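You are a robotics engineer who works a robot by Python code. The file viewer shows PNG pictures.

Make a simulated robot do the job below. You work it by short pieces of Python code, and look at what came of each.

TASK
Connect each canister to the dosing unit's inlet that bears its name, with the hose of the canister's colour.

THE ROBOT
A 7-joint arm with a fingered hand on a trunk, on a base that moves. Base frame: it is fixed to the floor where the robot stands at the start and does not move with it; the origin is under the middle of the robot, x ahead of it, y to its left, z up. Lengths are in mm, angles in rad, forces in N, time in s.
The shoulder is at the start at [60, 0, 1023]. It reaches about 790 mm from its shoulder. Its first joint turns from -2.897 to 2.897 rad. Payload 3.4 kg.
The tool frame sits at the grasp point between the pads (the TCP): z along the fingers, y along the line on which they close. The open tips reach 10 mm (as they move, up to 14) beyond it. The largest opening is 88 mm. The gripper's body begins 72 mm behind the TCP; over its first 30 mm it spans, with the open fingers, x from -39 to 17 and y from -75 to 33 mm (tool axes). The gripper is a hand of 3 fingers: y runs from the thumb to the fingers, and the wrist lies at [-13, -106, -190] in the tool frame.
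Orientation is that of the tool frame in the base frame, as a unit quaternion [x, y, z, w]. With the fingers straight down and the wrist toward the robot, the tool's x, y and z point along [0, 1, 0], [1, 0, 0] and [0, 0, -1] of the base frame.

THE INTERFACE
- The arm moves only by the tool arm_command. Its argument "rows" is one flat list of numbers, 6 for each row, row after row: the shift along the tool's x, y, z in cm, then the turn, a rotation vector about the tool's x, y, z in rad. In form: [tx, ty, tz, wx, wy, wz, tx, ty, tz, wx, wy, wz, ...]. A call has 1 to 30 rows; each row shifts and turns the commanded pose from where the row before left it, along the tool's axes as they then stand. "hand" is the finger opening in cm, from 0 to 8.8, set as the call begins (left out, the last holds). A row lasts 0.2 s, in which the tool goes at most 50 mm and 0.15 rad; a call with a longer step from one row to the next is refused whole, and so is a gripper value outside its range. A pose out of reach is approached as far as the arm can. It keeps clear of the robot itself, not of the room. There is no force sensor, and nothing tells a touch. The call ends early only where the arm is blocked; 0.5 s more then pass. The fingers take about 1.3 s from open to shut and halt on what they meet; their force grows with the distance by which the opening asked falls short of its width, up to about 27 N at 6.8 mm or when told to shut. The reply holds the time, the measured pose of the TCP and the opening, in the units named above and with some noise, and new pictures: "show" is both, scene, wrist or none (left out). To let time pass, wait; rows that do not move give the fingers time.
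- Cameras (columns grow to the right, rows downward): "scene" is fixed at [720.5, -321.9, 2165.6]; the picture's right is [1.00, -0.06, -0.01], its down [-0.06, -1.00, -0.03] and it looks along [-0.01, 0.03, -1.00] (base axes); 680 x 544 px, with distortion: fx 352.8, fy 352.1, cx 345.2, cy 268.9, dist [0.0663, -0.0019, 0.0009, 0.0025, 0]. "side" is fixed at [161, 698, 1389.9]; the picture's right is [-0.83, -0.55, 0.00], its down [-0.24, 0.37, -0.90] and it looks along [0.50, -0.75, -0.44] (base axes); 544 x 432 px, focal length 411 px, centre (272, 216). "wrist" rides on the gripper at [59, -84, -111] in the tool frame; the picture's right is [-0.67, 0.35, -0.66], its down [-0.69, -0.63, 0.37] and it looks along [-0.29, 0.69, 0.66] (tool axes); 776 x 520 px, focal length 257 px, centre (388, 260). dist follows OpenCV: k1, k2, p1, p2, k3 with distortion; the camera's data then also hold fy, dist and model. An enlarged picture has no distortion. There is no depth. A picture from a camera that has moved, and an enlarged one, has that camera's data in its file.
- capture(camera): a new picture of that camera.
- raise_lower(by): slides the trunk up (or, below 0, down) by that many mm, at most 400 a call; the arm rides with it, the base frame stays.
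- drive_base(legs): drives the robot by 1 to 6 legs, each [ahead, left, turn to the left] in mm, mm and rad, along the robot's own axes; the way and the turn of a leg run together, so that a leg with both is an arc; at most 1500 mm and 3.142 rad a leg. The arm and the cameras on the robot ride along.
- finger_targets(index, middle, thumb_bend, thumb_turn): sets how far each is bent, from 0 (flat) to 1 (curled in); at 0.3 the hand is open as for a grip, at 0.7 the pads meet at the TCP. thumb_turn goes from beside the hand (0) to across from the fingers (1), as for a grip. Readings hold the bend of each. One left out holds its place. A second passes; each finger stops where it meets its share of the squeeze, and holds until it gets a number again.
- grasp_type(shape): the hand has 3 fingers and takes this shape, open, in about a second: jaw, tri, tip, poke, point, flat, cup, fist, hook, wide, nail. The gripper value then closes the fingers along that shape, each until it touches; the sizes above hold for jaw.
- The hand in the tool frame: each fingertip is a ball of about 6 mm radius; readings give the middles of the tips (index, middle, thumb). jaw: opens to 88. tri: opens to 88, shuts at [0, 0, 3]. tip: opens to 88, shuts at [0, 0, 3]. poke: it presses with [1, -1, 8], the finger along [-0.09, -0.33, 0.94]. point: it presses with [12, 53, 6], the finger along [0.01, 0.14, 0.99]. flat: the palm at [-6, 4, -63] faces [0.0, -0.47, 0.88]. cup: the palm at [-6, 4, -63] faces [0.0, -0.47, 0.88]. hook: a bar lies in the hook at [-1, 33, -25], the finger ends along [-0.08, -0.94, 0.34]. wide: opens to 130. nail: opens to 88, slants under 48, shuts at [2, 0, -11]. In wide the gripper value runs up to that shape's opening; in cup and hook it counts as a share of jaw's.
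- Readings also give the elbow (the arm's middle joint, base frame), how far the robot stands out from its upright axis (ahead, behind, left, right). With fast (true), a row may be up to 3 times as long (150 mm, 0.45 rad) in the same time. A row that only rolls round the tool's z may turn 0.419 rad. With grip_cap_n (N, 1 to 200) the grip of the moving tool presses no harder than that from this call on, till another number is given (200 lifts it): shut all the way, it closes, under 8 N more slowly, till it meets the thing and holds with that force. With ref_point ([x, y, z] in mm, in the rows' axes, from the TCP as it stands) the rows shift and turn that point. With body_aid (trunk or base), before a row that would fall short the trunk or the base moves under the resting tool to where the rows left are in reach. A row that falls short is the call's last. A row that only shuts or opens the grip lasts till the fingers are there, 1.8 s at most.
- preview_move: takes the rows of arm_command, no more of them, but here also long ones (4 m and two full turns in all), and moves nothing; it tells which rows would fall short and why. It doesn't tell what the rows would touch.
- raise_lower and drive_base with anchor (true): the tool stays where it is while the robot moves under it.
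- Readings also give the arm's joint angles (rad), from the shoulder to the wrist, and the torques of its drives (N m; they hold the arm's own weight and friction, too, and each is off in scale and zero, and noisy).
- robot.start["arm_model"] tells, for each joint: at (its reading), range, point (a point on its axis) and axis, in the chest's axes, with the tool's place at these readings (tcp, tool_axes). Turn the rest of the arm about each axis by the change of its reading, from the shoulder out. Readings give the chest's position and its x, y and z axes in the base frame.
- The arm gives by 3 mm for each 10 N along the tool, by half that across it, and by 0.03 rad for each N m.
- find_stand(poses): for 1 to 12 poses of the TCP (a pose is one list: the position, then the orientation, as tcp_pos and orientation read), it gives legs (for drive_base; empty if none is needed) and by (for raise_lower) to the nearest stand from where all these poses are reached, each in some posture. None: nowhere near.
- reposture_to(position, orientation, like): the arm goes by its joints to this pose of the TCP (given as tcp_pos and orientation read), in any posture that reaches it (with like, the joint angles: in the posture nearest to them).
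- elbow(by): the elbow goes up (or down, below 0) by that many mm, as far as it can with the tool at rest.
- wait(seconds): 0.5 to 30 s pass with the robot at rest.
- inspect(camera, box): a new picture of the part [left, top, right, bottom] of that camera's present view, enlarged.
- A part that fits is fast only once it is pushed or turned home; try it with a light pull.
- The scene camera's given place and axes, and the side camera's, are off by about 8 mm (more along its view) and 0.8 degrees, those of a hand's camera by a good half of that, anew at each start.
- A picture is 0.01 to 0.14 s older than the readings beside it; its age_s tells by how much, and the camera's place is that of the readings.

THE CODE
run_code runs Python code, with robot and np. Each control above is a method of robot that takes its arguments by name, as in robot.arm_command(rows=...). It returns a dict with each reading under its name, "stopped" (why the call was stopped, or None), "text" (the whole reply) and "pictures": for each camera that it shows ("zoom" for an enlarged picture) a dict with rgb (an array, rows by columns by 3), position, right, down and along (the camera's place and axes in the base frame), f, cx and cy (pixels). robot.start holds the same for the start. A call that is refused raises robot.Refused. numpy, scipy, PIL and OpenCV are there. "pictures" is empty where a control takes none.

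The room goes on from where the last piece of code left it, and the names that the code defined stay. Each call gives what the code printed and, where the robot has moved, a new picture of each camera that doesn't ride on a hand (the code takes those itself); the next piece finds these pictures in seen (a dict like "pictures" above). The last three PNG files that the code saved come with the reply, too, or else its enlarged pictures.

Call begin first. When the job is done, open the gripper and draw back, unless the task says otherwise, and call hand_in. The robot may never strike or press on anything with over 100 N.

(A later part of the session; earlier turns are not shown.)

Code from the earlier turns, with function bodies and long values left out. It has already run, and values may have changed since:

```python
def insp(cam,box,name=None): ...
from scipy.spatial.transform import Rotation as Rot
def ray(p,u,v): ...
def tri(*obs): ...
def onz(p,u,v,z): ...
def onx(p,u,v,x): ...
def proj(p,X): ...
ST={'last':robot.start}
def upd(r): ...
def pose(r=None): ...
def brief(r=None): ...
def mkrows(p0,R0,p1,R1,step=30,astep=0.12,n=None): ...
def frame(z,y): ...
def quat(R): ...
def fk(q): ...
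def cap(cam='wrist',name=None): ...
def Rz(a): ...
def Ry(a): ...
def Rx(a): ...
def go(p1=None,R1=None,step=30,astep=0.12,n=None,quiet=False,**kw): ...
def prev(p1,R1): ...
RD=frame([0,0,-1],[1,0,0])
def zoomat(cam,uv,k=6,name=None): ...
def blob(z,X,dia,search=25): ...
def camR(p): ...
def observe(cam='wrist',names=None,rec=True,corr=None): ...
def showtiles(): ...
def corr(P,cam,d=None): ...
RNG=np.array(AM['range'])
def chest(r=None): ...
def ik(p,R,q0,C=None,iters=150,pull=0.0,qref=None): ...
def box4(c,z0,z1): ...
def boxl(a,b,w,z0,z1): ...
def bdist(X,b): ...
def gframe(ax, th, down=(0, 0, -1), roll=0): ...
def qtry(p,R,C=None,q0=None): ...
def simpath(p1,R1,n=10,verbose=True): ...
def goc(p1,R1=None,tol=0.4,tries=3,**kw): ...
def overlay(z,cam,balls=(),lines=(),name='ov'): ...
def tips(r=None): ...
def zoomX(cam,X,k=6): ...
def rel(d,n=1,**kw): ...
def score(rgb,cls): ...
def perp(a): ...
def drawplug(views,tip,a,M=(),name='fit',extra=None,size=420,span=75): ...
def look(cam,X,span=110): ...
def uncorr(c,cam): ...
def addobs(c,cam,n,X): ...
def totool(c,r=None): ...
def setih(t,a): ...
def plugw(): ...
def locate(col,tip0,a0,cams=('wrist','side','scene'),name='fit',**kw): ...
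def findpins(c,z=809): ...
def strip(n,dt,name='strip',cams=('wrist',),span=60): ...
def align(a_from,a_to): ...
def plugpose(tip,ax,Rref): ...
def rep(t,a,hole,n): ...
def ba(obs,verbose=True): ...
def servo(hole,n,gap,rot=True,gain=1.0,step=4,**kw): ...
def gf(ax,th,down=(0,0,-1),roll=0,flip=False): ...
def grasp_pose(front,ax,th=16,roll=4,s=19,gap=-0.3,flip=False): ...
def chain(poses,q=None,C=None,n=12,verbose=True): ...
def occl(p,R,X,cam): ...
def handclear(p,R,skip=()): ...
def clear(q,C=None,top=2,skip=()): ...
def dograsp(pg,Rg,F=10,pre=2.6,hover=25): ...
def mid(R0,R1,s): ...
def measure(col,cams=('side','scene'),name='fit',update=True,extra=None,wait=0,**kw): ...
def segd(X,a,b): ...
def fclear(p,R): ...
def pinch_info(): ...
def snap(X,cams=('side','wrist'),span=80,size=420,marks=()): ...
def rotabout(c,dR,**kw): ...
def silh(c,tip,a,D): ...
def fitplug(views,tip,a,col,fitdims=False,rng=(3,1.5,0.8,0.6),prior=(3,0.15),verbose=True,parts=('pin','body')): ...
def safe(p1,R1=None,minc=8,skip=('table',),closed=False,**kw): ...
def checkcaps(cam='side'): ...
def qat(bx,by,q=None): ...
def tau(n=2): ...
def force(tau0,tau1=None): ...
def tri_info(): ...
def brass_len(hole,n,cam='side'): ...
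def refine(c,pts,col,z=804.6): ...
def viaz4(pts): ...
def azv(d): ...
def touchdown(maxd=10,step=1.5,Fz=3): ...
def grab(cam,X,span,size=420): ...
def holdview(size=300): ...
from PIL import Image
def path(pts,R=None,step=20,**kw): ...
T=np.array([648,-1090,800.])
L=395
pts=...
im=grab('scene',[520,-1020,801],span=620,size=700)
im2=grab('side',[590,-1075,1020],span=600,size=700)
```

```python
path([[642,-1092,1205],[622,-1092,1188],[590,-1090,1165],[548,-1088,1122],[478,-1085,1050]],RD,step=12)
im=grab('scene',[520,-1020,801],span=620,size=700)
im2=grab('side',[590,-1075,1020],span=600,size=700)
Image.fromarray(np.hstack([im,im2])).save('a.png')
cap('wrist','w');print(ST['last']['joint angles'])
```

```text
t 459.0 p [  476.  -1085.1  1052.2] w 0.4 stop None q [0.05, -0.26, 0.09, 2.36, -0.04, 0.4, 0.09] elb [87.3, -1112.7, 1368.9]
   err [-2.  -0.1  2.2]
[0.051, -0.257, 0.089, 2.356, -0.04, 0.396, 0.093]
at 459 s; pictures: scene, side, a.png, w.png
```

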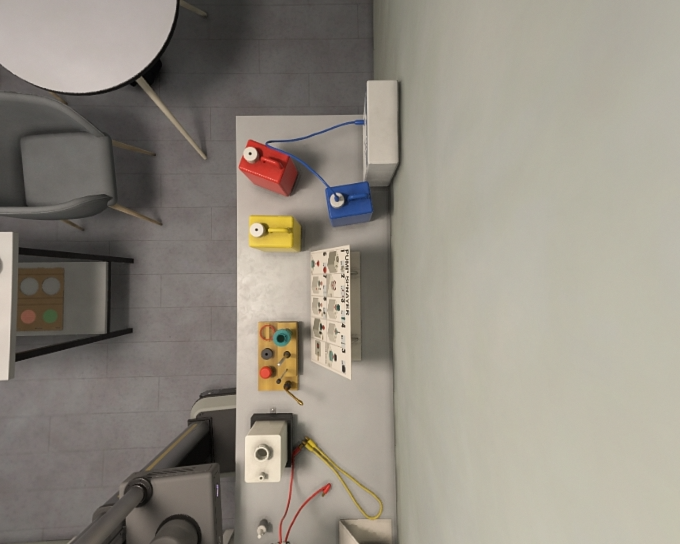

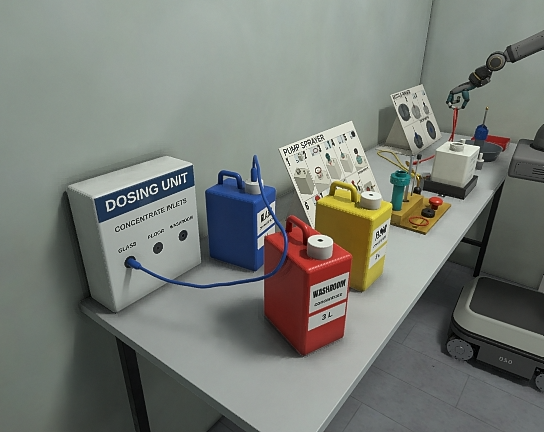

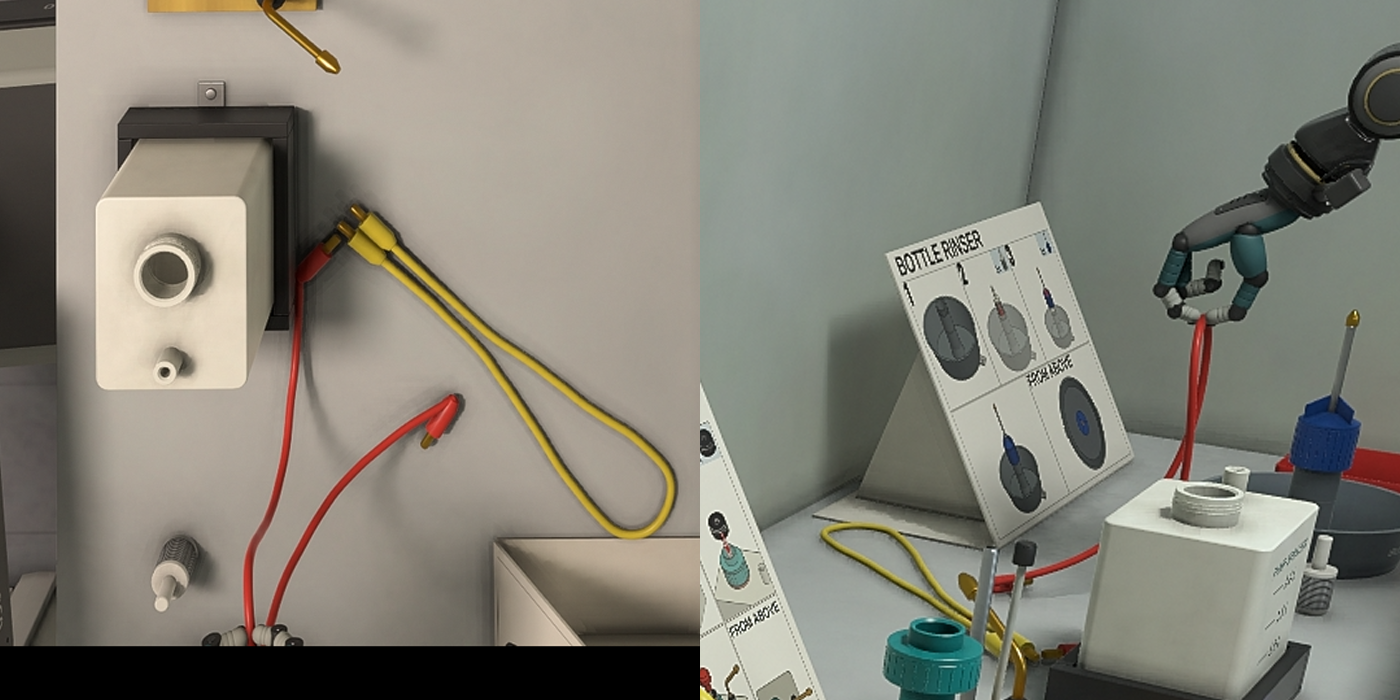

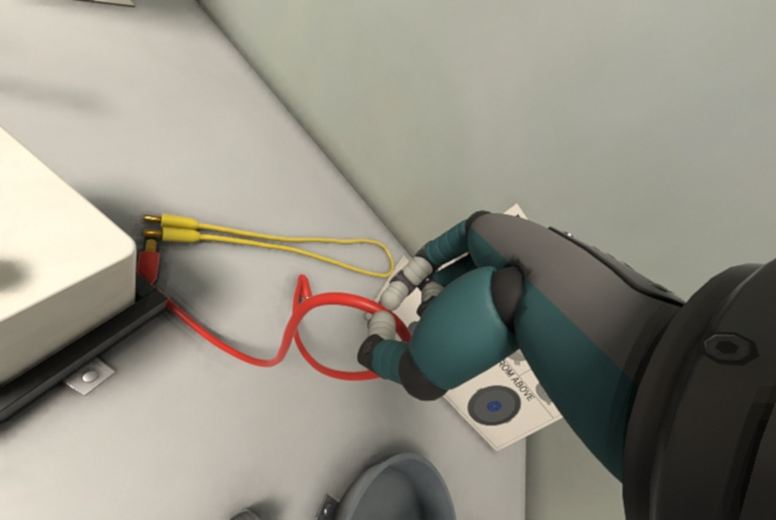

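```python
a=grab('scene',[620,-1040,810],span=130,size=480);b=grab('wrist',[620,-1040,810],span=200,size=480);c=grab('side',[620,-1040,810],span=200,size=480)
d=grab('scene',[660,80,960],span=480,size=480);e=grab('side',[660,80,960],span=480,size=480);f=grab('side',[716,-50,1080],span=150,size=480)
Image.fromarray(np.vstack([np.hstack([a,b,c]),np.hstack([d,e,f])])).save('a.png')
```

```text
at 459 s; pictures: a.png
```

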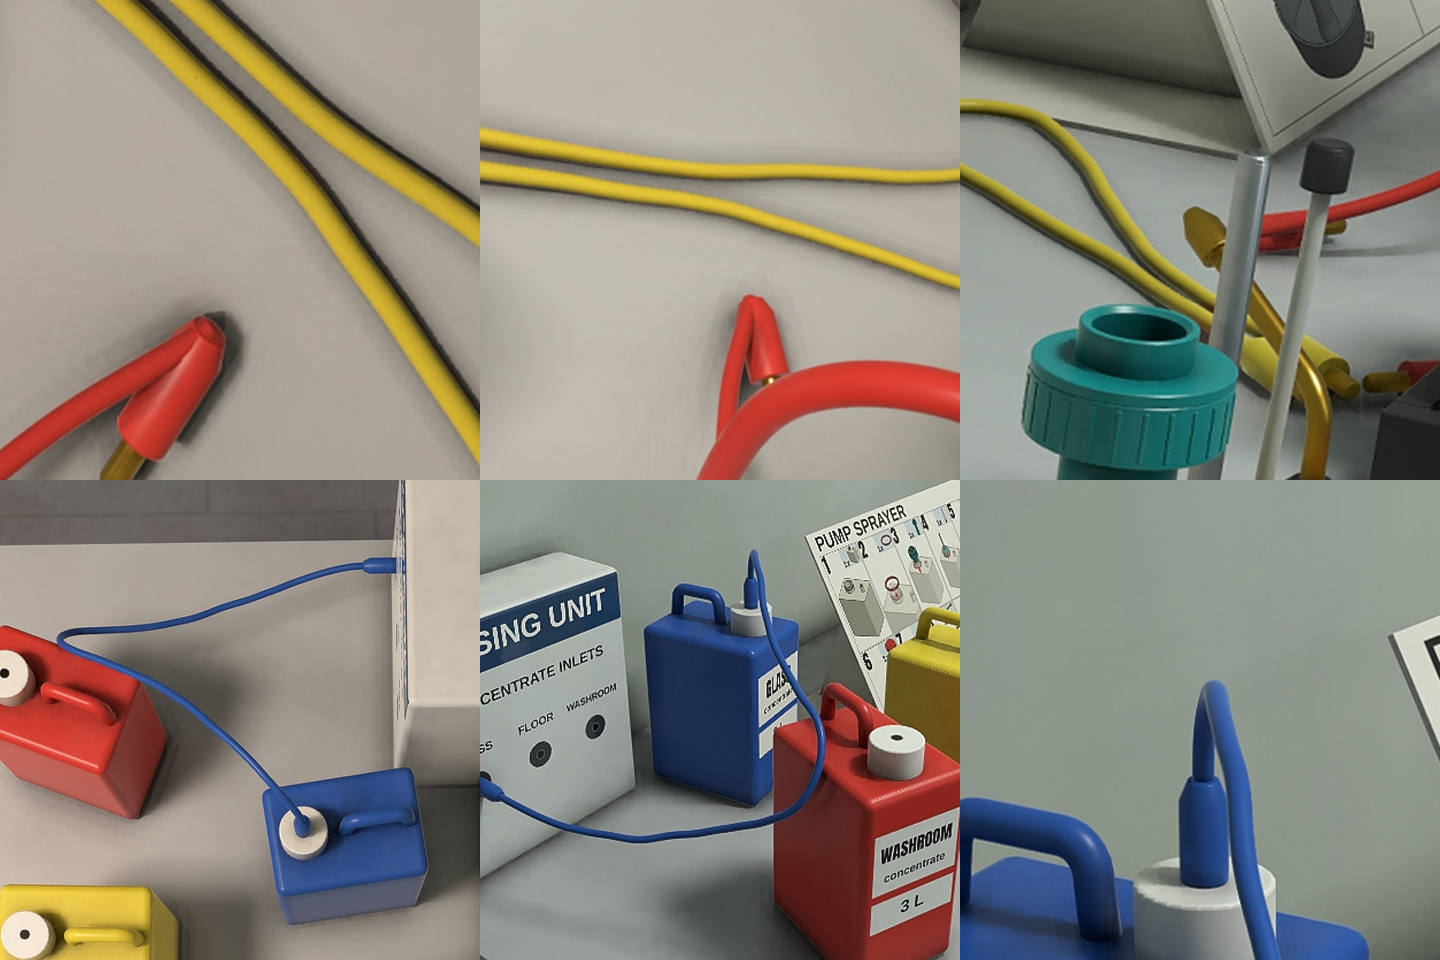

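```python
path([[490,-1090,1110],[520,-1095,1180],[540,-1100,1250],[540,-1100,1310]],RD,step=12)
upd(robot.wait(seconds=2.5))
im=grab('scene',[520,-1020,801],span=620,size=700)
im2=grab('side',[590,-1075,1070],span=600,size=700)
Image.fromarray(np.hstack([im,im2])).save('a.png')
cap('wrist','w');print(ST['last']['joint angles'])
```

```text
t 464.5 p [  541.  -1101.8  1307.4] w 0.4 stop None q [0.04, -0.0, 0.03, 1.25, -0.0, 1.25, 0.0] elb [157.3, -1116.0, 1369.6]
   err [ 1.  -1.8 -2.6]
[0.044, -0.005, 0.03, 1.257, -0.003, 1.244, 0.003]
at 468 s; pictures: scene, side, a.png, w.png
```

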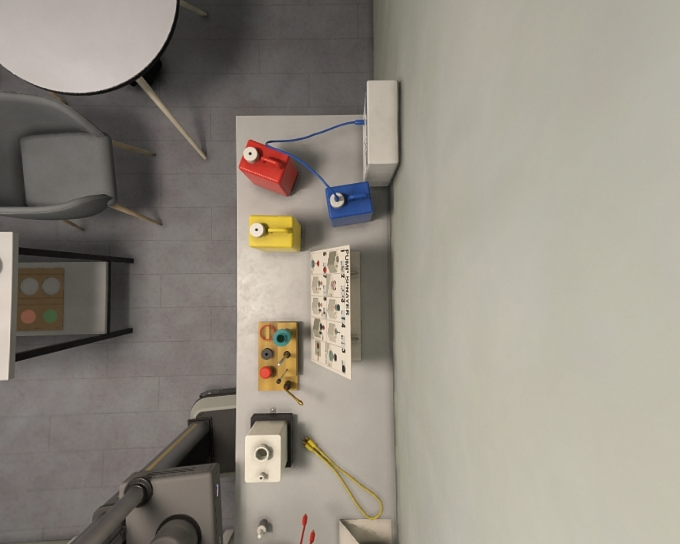

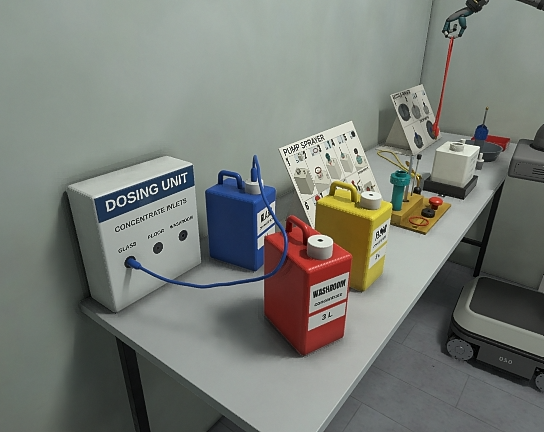

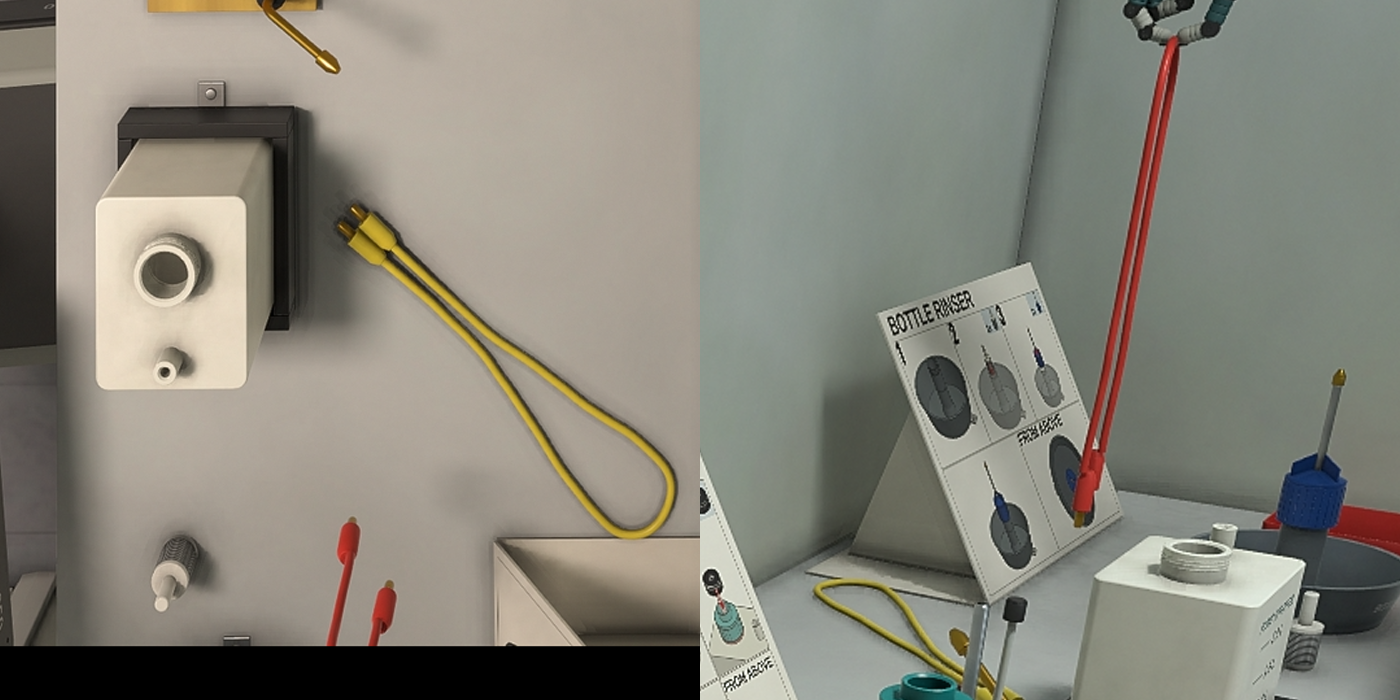

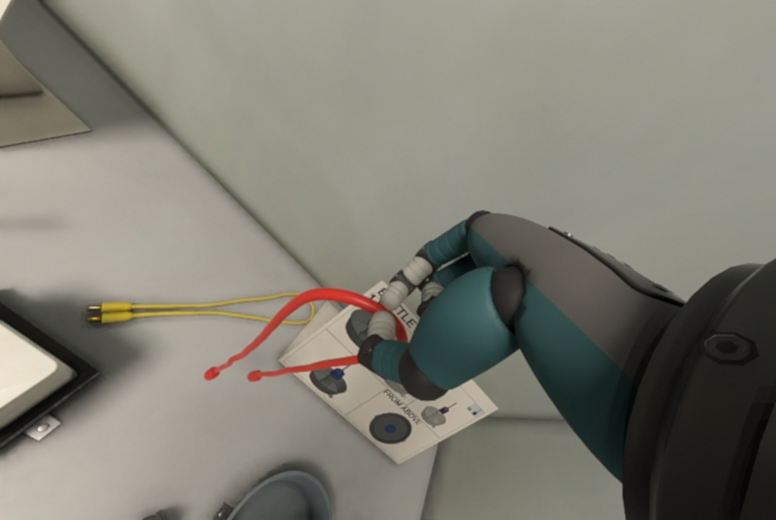

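```python
print(RNG)
chain([([480,-1100,1390],RD),([300,-1100,1440],RD)])
p0,R0=pose()
rows=list(mkrows(p0,R0,np.array([480,-1100,1390.]),RD,20,0.1,None))+list(mkrows(np.array([480,-1100,1390.]),RD,np.array([300,-1100,1440.]),RD,20,0.1,None))
print(robot.preview_move(rows=[float(x) for x in rows])['text'])
```

```text
[[-2.9  2.9]
 [-1.5  2.1]
 [-2.6  2.6]
 [ 0.   2.6]
 [-2.9  2.9]
 [-2.   2. ]
 [-3.   3. ]]
[0.04, -0.04, 0.03, 0.98, -0.0, 1.55, 0.0] fail 0 minj6 1.27 maxstep 0.03 worst (230, 'tank', 'upper', 0.08) end [(230, 'tank', 'upper'), (278, 'neck', 'upper')]
[0.04, -0.44, 0.01, 1.07, 0.02, 1.87, -0.01] fail 0 minj6 1.57 maxstep 0.05 worst (230, 'tank', 'upper', 0.08) end [(230, 'tank', 'upper'), (278, 'neck', 'upper')]
every row is in reach
fingertips at the last pose, as now bent (base frame): [[305.0, -1097.0, 1451.0], [298.0, -1107.0, 1490.0], [290.0, -1098.0, 1452.0]]
at 471 s; pictures: scene, side
```

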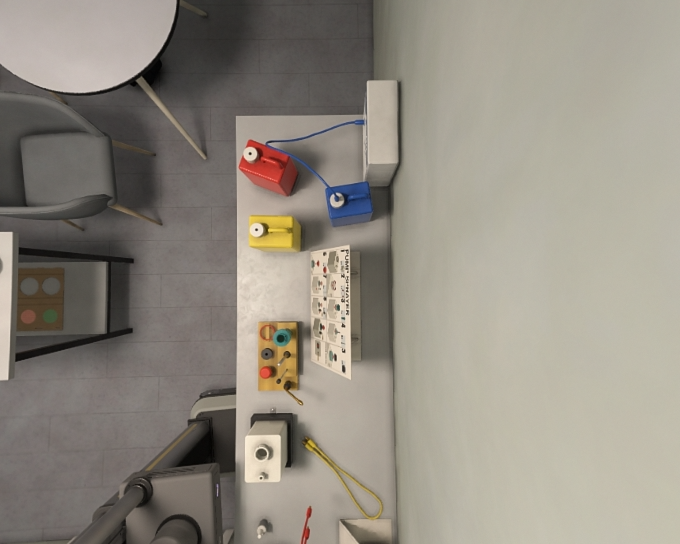

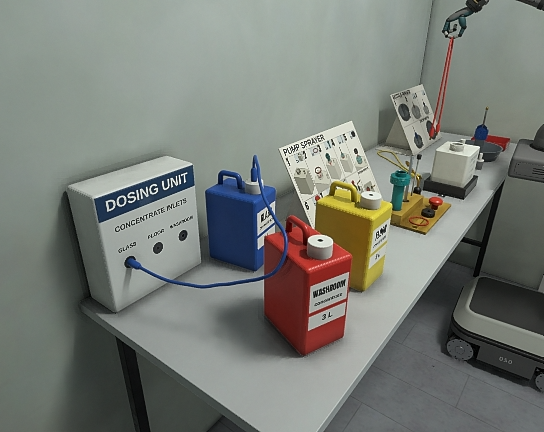

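```python
path([[500,-1100,1400],[300,-1100,1440]],RD,step=14)
upd(robot.wait(seconds=1.5))
def basexy():
    r=ST['last'];return np.array(r['robot x, y, heading'])
def driveto(x,y,h=0.0,anchor=False):
    b=basexy();c,s=np.cos(b[2]),np.sin(b[2]);d=np.array([x,y])-b[:2]
    leg=[float(c*d[0]+s*d[1]),float(-s*d[0]+c*d[1]),float(h-b[2])]
    r=upd(robot.drive_base(legs=[leg],anchor=anchor) if anchor else robot.drive_base(legs=[leg]));print(leg,'->',basexy(),r['stopped']);brief();return r
driveto(50,-500)
cap('wrist','w')
```

```text
t 479.4 p [  301.4 -1098.5  1442.1] w 0.4 stop None q [0.09, -0.43, 0.03, 1.05, 0.04, 1.87, -0.01] elb [42.2, -1106.1, 1359.9]
   err [1.4 1.5 2.1]
[3.0260511611976817, 614.1301922348141, -0.016] -> [  59.6 -492.5   -0. ] None
t 484.6 p [ 302.5 -476.3 1440.9] w 0.4 stop None q [0.09, -0.43, 0.02, 1.05, 0.04, 1.87, -0.02] elb [43.3, -479.4, 1362.3]
at 485 s; pictures: scene, side, w.png
```

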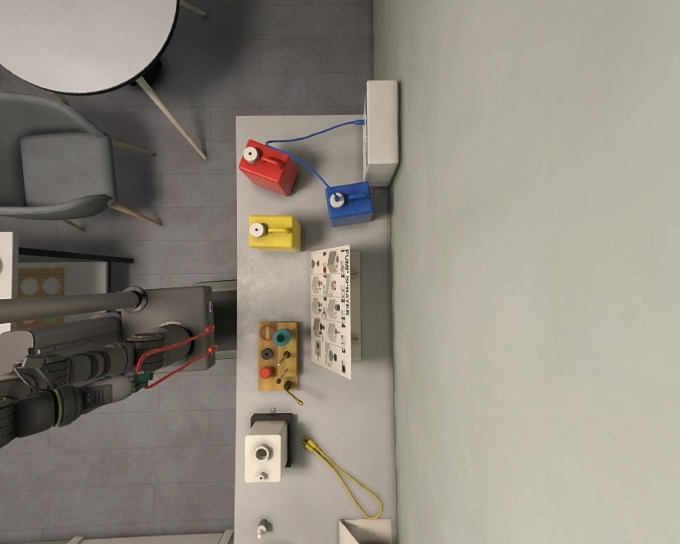

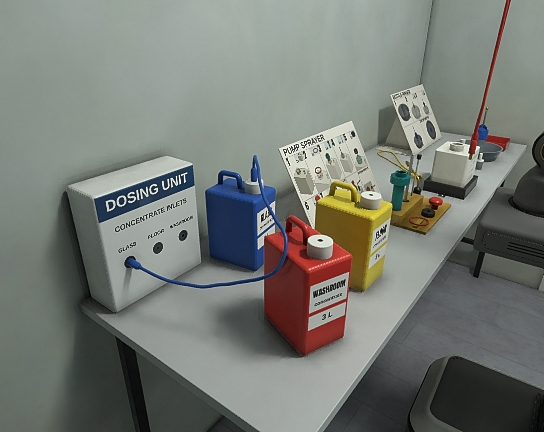

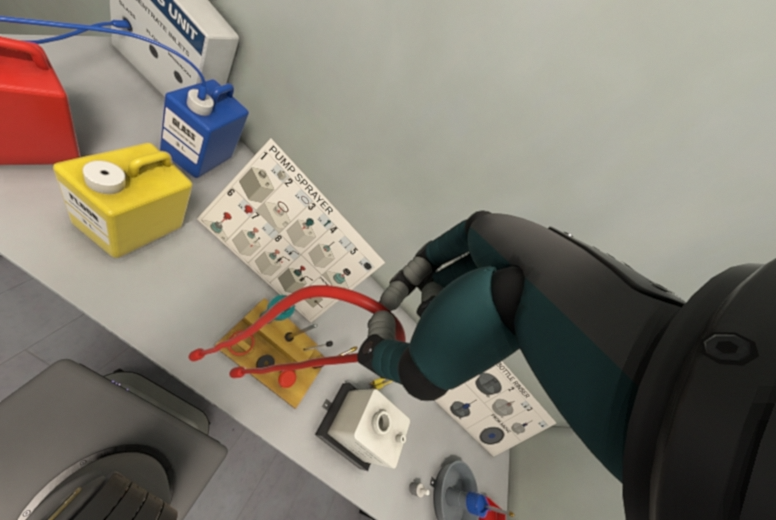

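```python
from scipy.optimize import least_squares
from scipy.interpolate import splprep,splev,CubicSpline
from scipy.ndimage import map_coordinates
cs=look('scene',[660,80,960],span=520);cd=look('side',[660,80,960],span=520)
Image.fromarray(cs['rgb']).save('cs.png');Image.fromarray(cd['rgb']).save('cd.png');print(cs['rgb'].shape,cd['rgb'].shape)
driveto(70,100)
```

```text
(545, 680, 3) (432, 544, 3)
[7.437382344005403, 592.5445935487633, 0.005] -> [ 65.5 107.3   0. ] None
t 491.6 p [ 308.7  118.3 1442.7] w 0.4 stop None q [0.09, -0.43, 0.02, 1.05, 0.04, 1.87, -0.02] elb [47.1, 110.0, 1360.4]
at 492 s; pictures: scene, side, cs.png, cd.png
```

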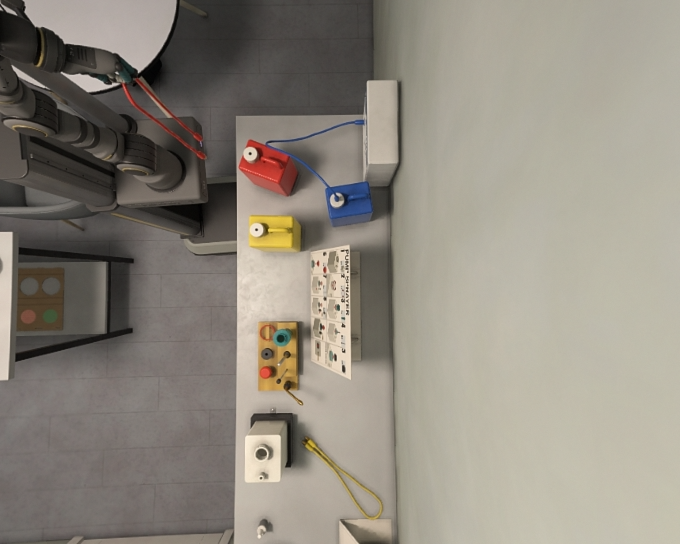

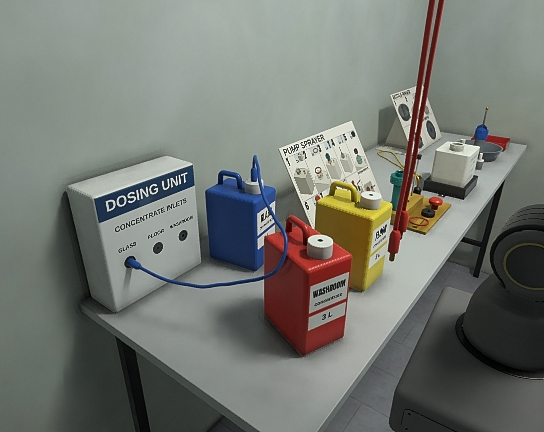

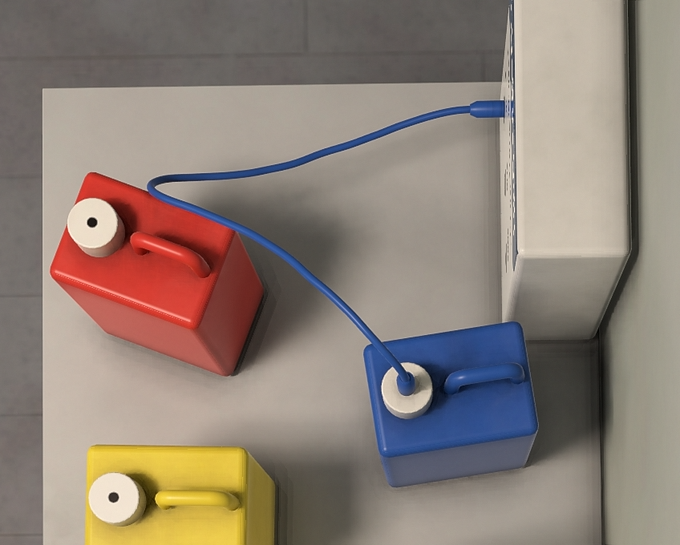

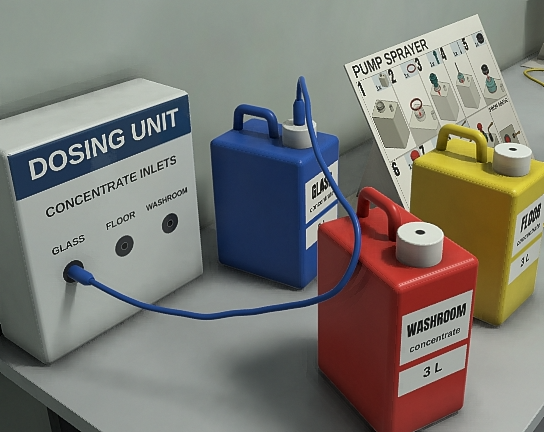

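```python
def dense(pts,n=400):
    pts=np.array(pts,float);tck,_=splprep(pts.T,s=0,k=min(3,len(pts)-1));return np.array(splev(np.linspace(0,1,n),tck)).T
def fithose(views,X0,n=60,fix=(0,-1)):
    from scipy.spatial import cKDTree
    D=[(c,cKDTree(dense(p,1500))) for c,p in views];X0=np.array(X0,float);free=[i for i in range(len(X0)) if i not in [f%len(X0) for f in fix]]
    def curve(x):
        X=X0.copy();X[free]=x.reshape(-1,3);return CubicSpline(np.linspace(0,1,len(X)),X)(np.linspace(0,1,n))
    def res(x):
        C=curve(x);o=[]
        for c,T in D: o+=list(T.query(np.array([proj(c,P) for P in C]))[0])
        s=np.linalg.norm(np.diff(C,axis=0),axis=1);return np.r_[o,0.5*(s-s.mean()),0.2*np.diff(C,2,axis=0).ravel()]
    r=least_squares(res,X0[free].ravel(),diff_step=1e-3,max_nfev=60);C=curve(r.x)
    print('rms',np.sqrt(np.mean(r.fun[:n*len(D)]**2)),'len',np.linalg.norm(np.diff(C,axis=0),axis=1).sum());return C
ps=[(472,109),(440,113),(400,125),(350,143),(300,162),(250,172),(200,177),(165,178),(151,185),(162,196),(200,211),(240,229),(280,252),(320,285),(355,320),(385,355),(402,372),(407,378)]
pd_=[(92,281),(120,296),(160,309),(200,316),(245,311),(290,306),(325,297),(345,281),(356,255),(356,225),(343,198),(325,170),(313,140),(307,105),(303,80),(299,86),(299,102)]
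X0=[(797,249,910),(730,235,880),(660,212,855),(590,200,850),(525,185,875),(515,165,930),(560,135,975),(610,95,1005),(655,48,1045),(695,-5,1090),(716,-50,1061)]
BL=fithose([(cs,ps),(cd,pd_)],X0);print(np.round(BL[::3]).astype(int).tolist())
```

```text
rms 0.6947276873704936 len 712.7534509817358
[[797, 249, 910], [756, 247, 906], [717, 240, 902], [679, 229, 900], [644, 216, 904], [611, 204, 915], [579, 195, 928], [547, 189, 940], [518, 184, 956], [498, 173, 979], [493, 159, 1003], [506, 141, 1025], [530, 124, 1040], [558, 108, 1048], [585, 90, 1059], [609, 69, 1075], [633, 44, 1093], [658, 15, 1104], [682, -14, 1104], [703, -38, 1086]]
at 492 s; pictures: none, as the robot has not moved
```

```python
driveto(112,107)
RP=lambda d: Rot.from_rotvec([0,-np.radians(d),0]).as_matrix()@RD
print(RP(20).round(2))
chain([([400,285,1440],RD),([560,287,1350],RP(10)),([740,287,1260],RP(20))])
print([onz(cs,u,v,800.6).round(1) for u,v in [(43,88),(300,85),(500,82)]])
```

```text
[46.4961120335359, -0.6719864320638946, -0.008] -> [112.4 102.6   0. ] None
t 495.2 p [ 353.5  117.5 1442.7] w 0.4 stop None q [0.09, -0.43, 0.02, 1.05, 0.04, 1.87, -0.02] elb [96.5, 110.0, 1359.5]
[[ 0.   0.9  0.3]
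 [ 1.   0.   0. ]
 [ 0.   0.3 -0.9]]
[0.08, 0.03, 1.07, 0.68, -0.6, 1.98, 0.61] fail 0 minj6 1.86 maxstep 0.22 worst (196, 'red', 'upper', 0.08) end [(196, 'red', 'upper'), (209, 'capR', 'upper')]
[0.27, -0.03, 0.84, 1.2, -0.41, 1.26, 0.56] fail 0 minj6 1.26 maxstep 0.14 worst (196, 'red', 'upper', 0.08) end [(196, 'red', 'upper'), (209, 'capR', 'upper')]
[0.06, 0.48, 0.75, 1.06, -0.95, 0.9, 0.76] fail 0 minj6 0.90 maxstep 0.05 worst (175, 'wall', 'h(-12, 42, -35)', 1.0) end [(175, 'wall', 'h(-12, 42, -35)'), (194, 'red', 'upper')]
[array([343.5, 356. , 800.6]), array([621.1, 338.2, 800.6]), array([836.7, 325.2, 800.6])]
at 495 s; pictures: scene, side
```

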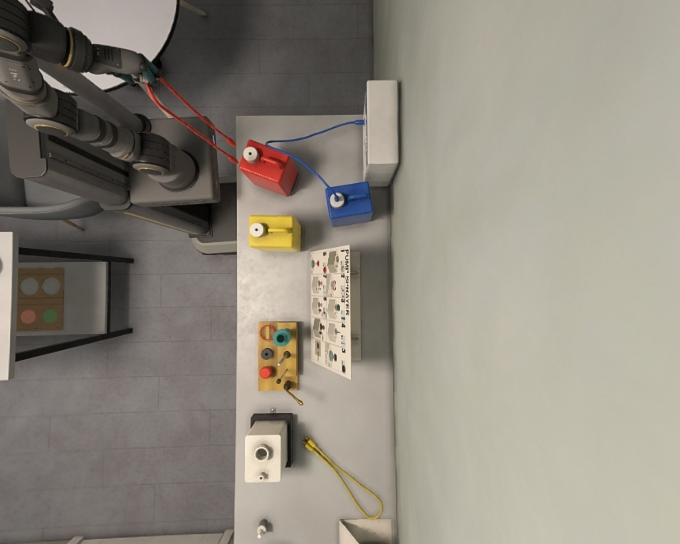

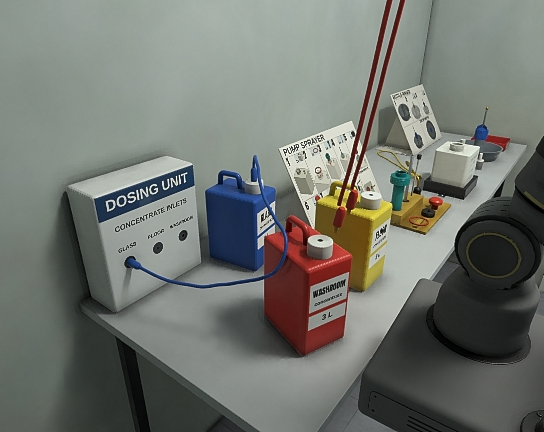

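```python
path([([365,200,1430],RP(5)),([400,283,1420],RP(10)),([560,285,1360],RP(15)),([700,283,1290],RP(20))],step=12)
upd(robot.wait(seconds=4))
def two(X,span,size=640,name='a.png',cams=('scene','side')):
    Image.fromarray(np.hstack([grab(c,X,span,size) for c in cams])).save(name)
two([680,260,950],480)
cap('wrist','w');print(ST['last']['joint angles'])
```

```text
t 508.7 p [ 701.   282.7 1287.9] w 0.4 stop None q [0.15, 0.32, 0.79, 1.18, -0.84, 0.92, 0.74] elb [281.5, 113.4, 1348.6]
   err [ 1.  -0.3 -2.1]
[0.154, 0.319, 0.791, 1.175, -0.84, 0.923, 0.74]
at 514 s; pictures: scene, side, a.png, w.png
```

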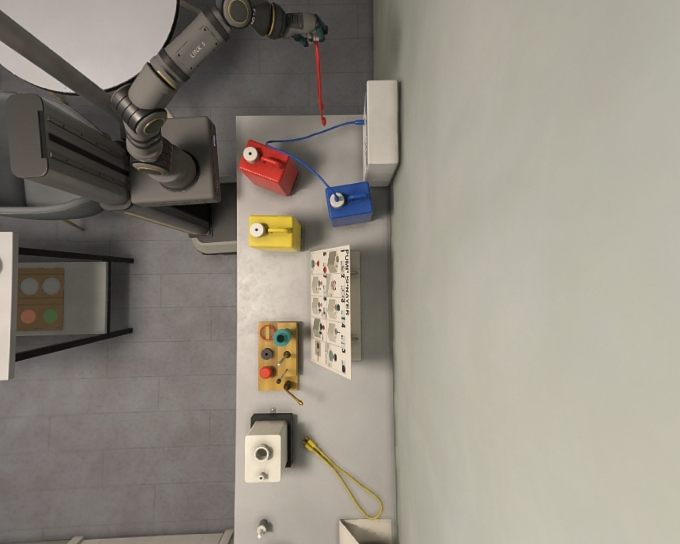

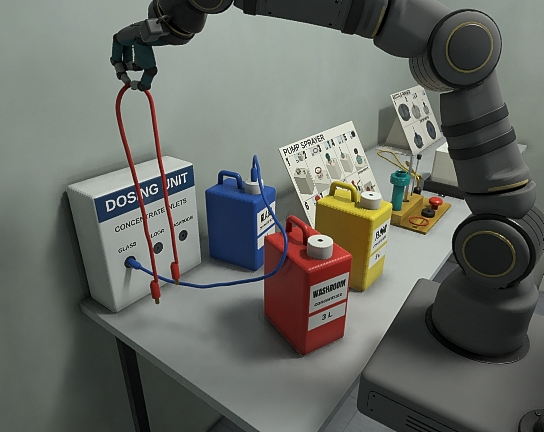

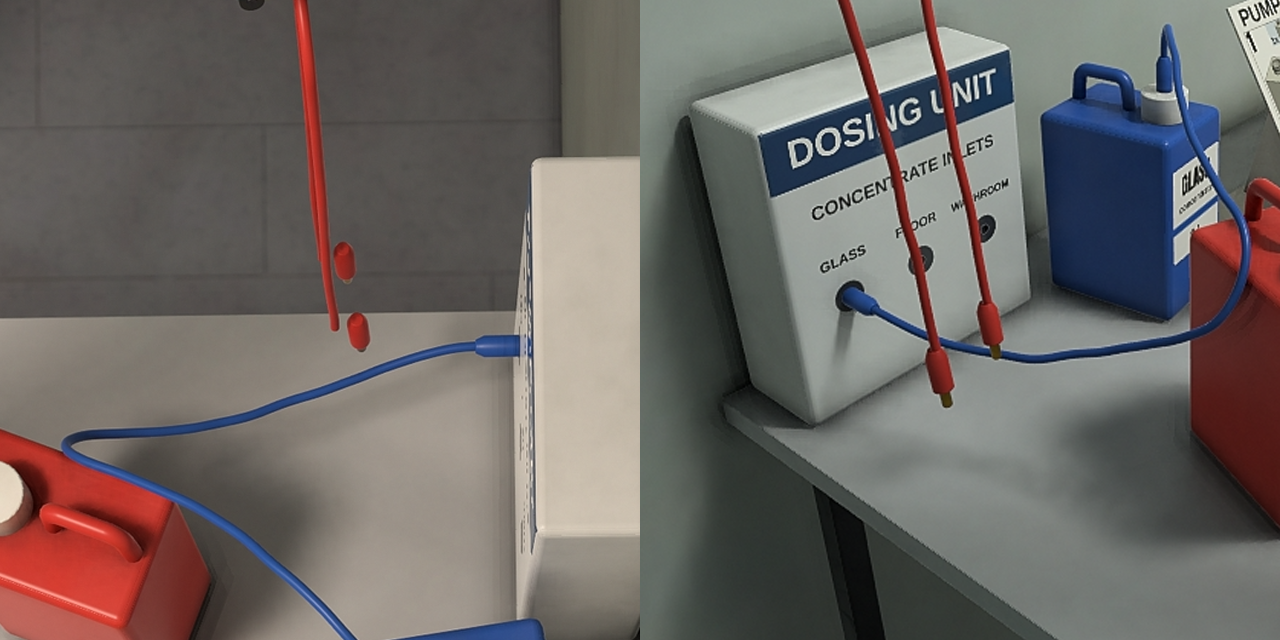

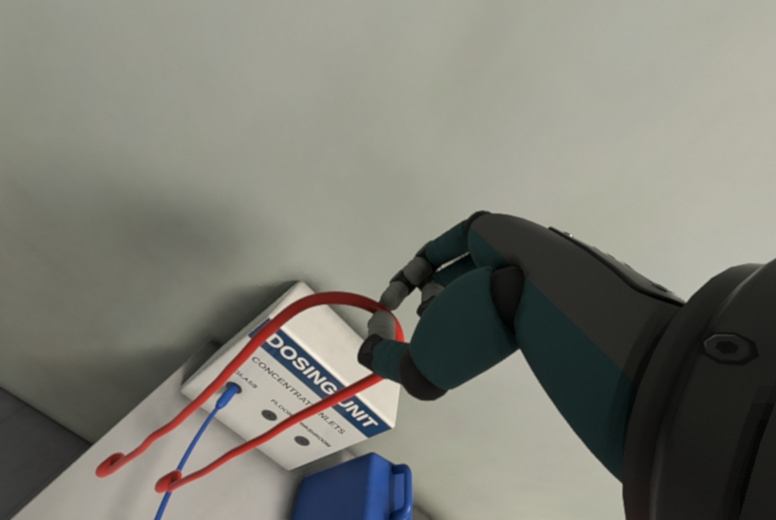

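```python
upd(robot.wait(seconds=6))
ims=[]
for i in range(4):
    ims.append(np.vstack([grab('scene',[705,280,900],160,340),grab('side',[705,280,900],160,340)]));robot.wait(seconds=0.5)
Image.fromarray(np.hstack(ims)).save('a.png')
```

```text
at 526 s; pictures: scene, side, a.png
```

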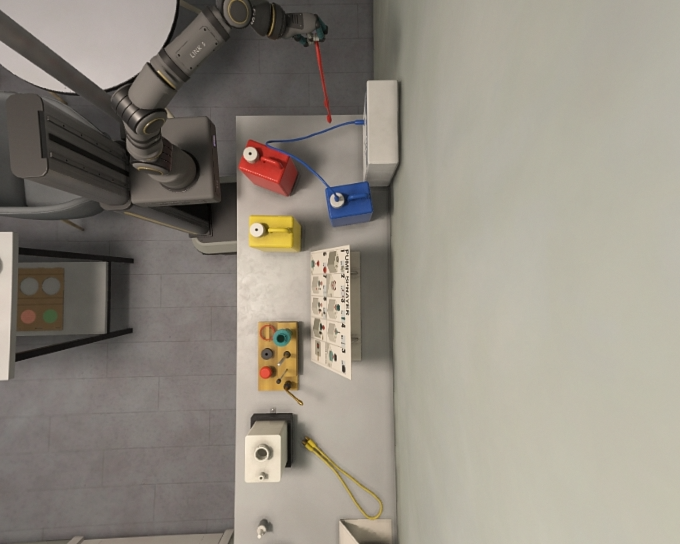

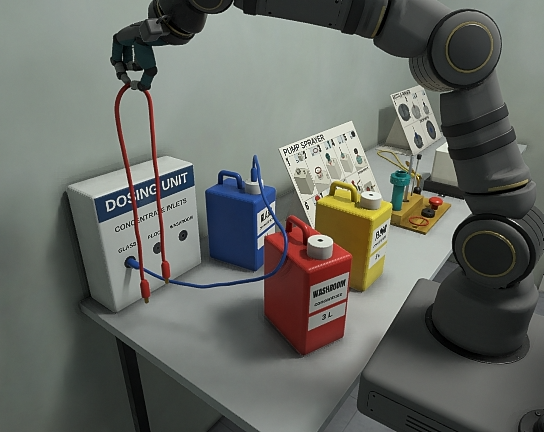

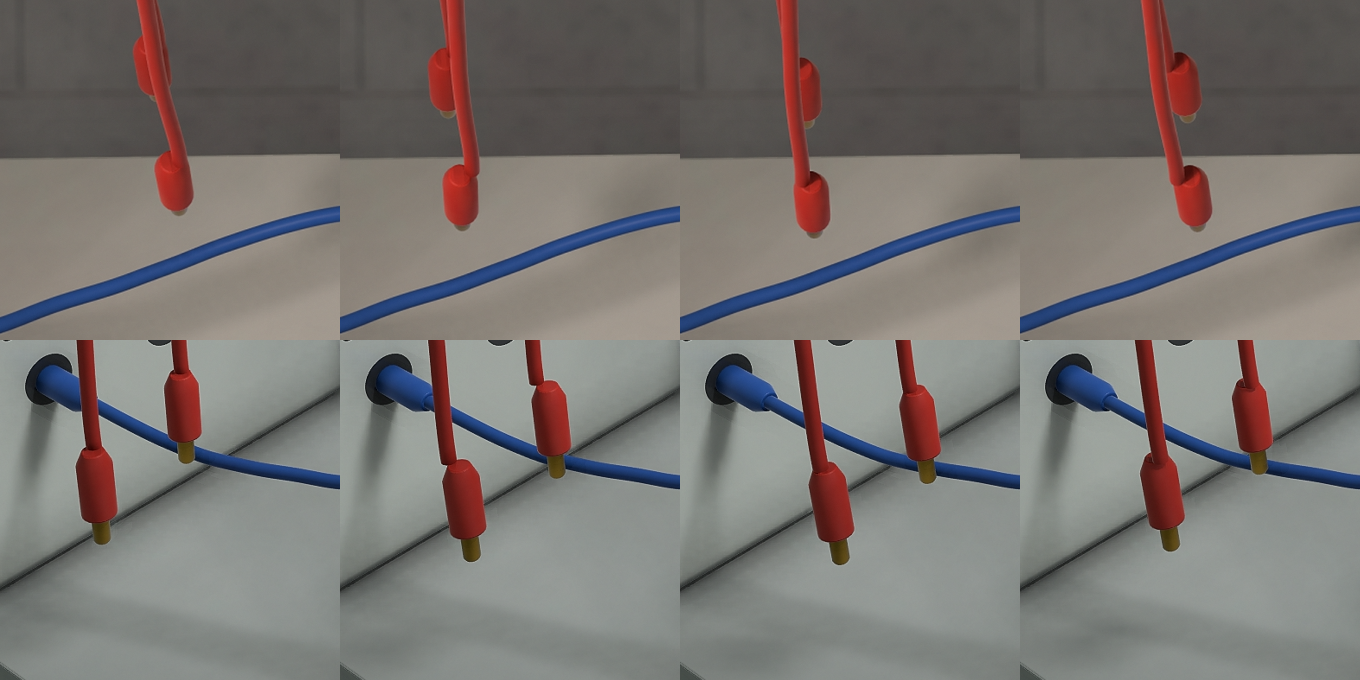

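```python
path([([735,282,1240],RP(20)),([742,281,1200],RP(20))],step=6)
upd(robot.wait(seconds=2))
def strip2(X,span,n=4,size=340,dt=0.5):
    ims=[]
    for i in range(n):
        ims.append(np.vstack([grab('scene',X,span,size),grab('side',X,span,size)]));upd(robot.wait(seconds=dt))
    Image.fromarray(np.hstack(ims)).save('a.png')
strip2([745,283,825],150)
```

```text
t 532.7 p [ 742.4  281.9 1200.7] w 0.4 stop None q [0.13, 0.45, 0.73, 1.3, -1.02, 0.73, 0.93] elb [309.3, 111.0, 1331.4]
   err [0.4 0.9 0.7]
at 538 s; pictures: scene, side, a.png
```

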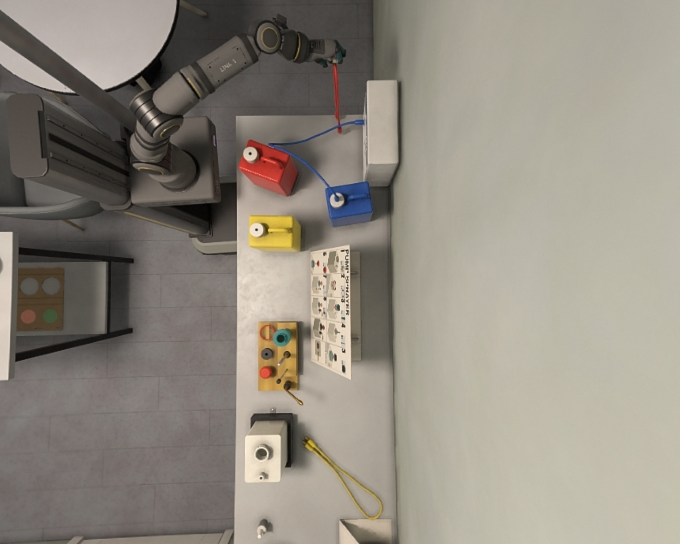

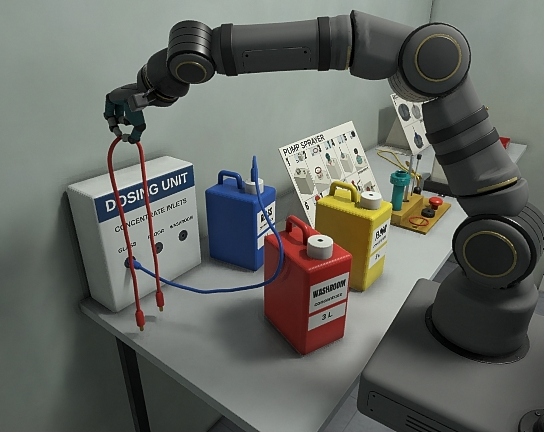

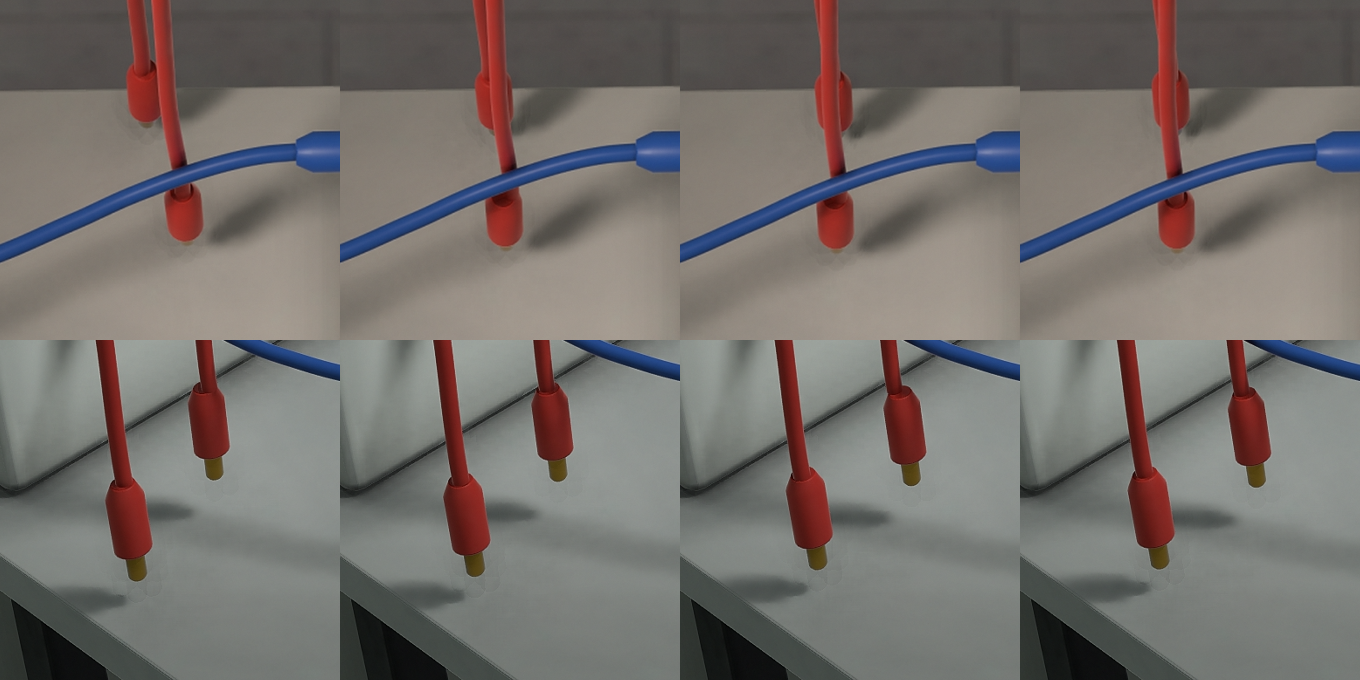

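```python
path([([736,279,1193],RP(20)),([705,275,1189],RP(20)),([670,272,1178],RP(20)),([635,270,1158],RP(20))],step=7)
two([680,260,860],300)
```

```text
t 543.3 p [ 634.1  271.  1157.9] w 0.4 stop None q [0.26, -0.03, 0.71, 1.92, -0.91, 0.47, 1.13] elb [195.9, 120.7, 1367.8]
   err [-0.9  1.  -0.1]
at 544 s; pictures: scene, side, a.png
```

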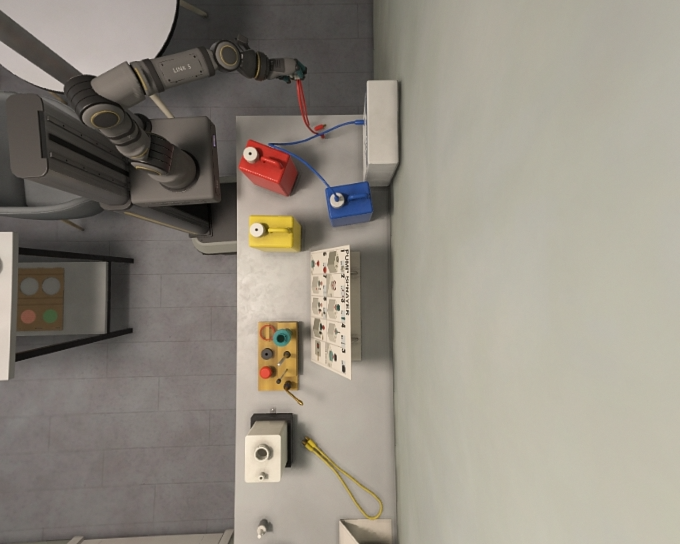

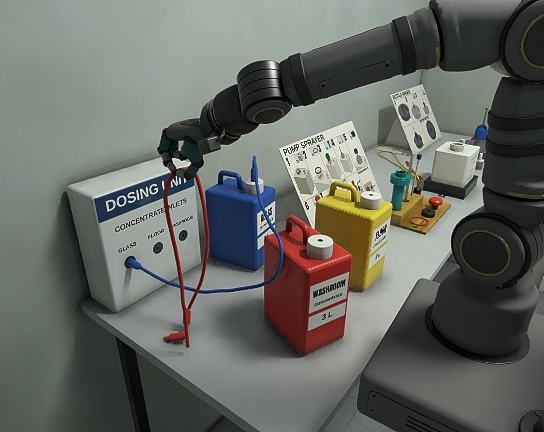

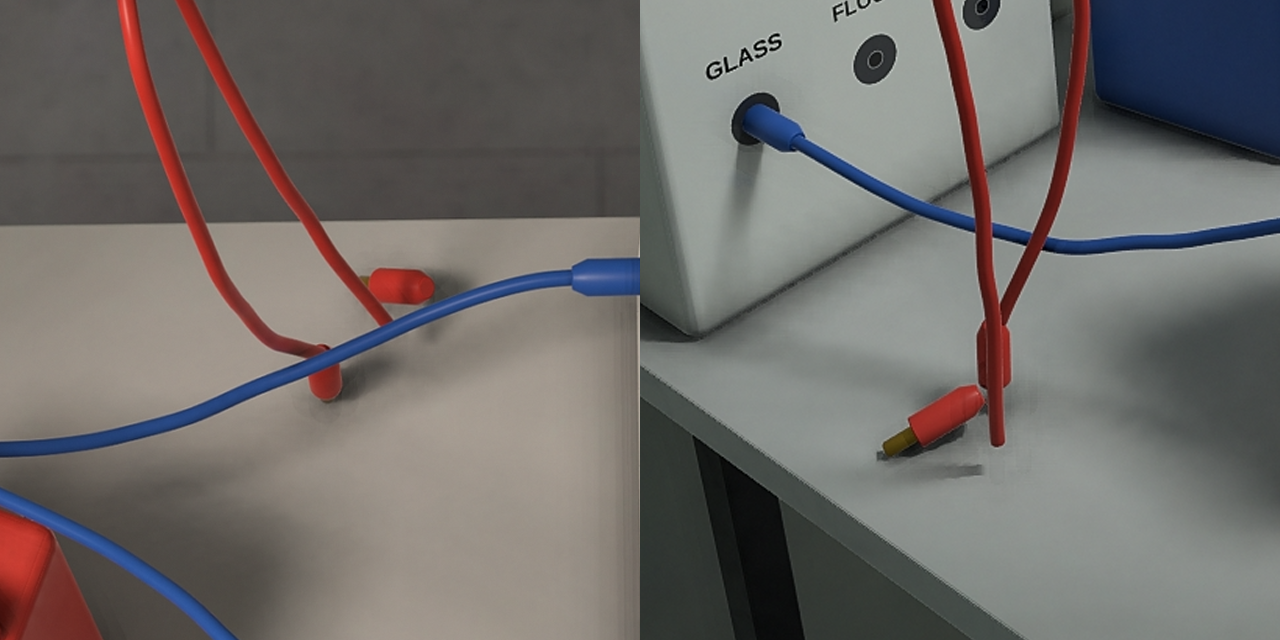

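```python
upd(robot.wait(seconds=1))
strip2([690,280,830],200)
```

```text
at 551 s; pictures: scene, side, a.png
```

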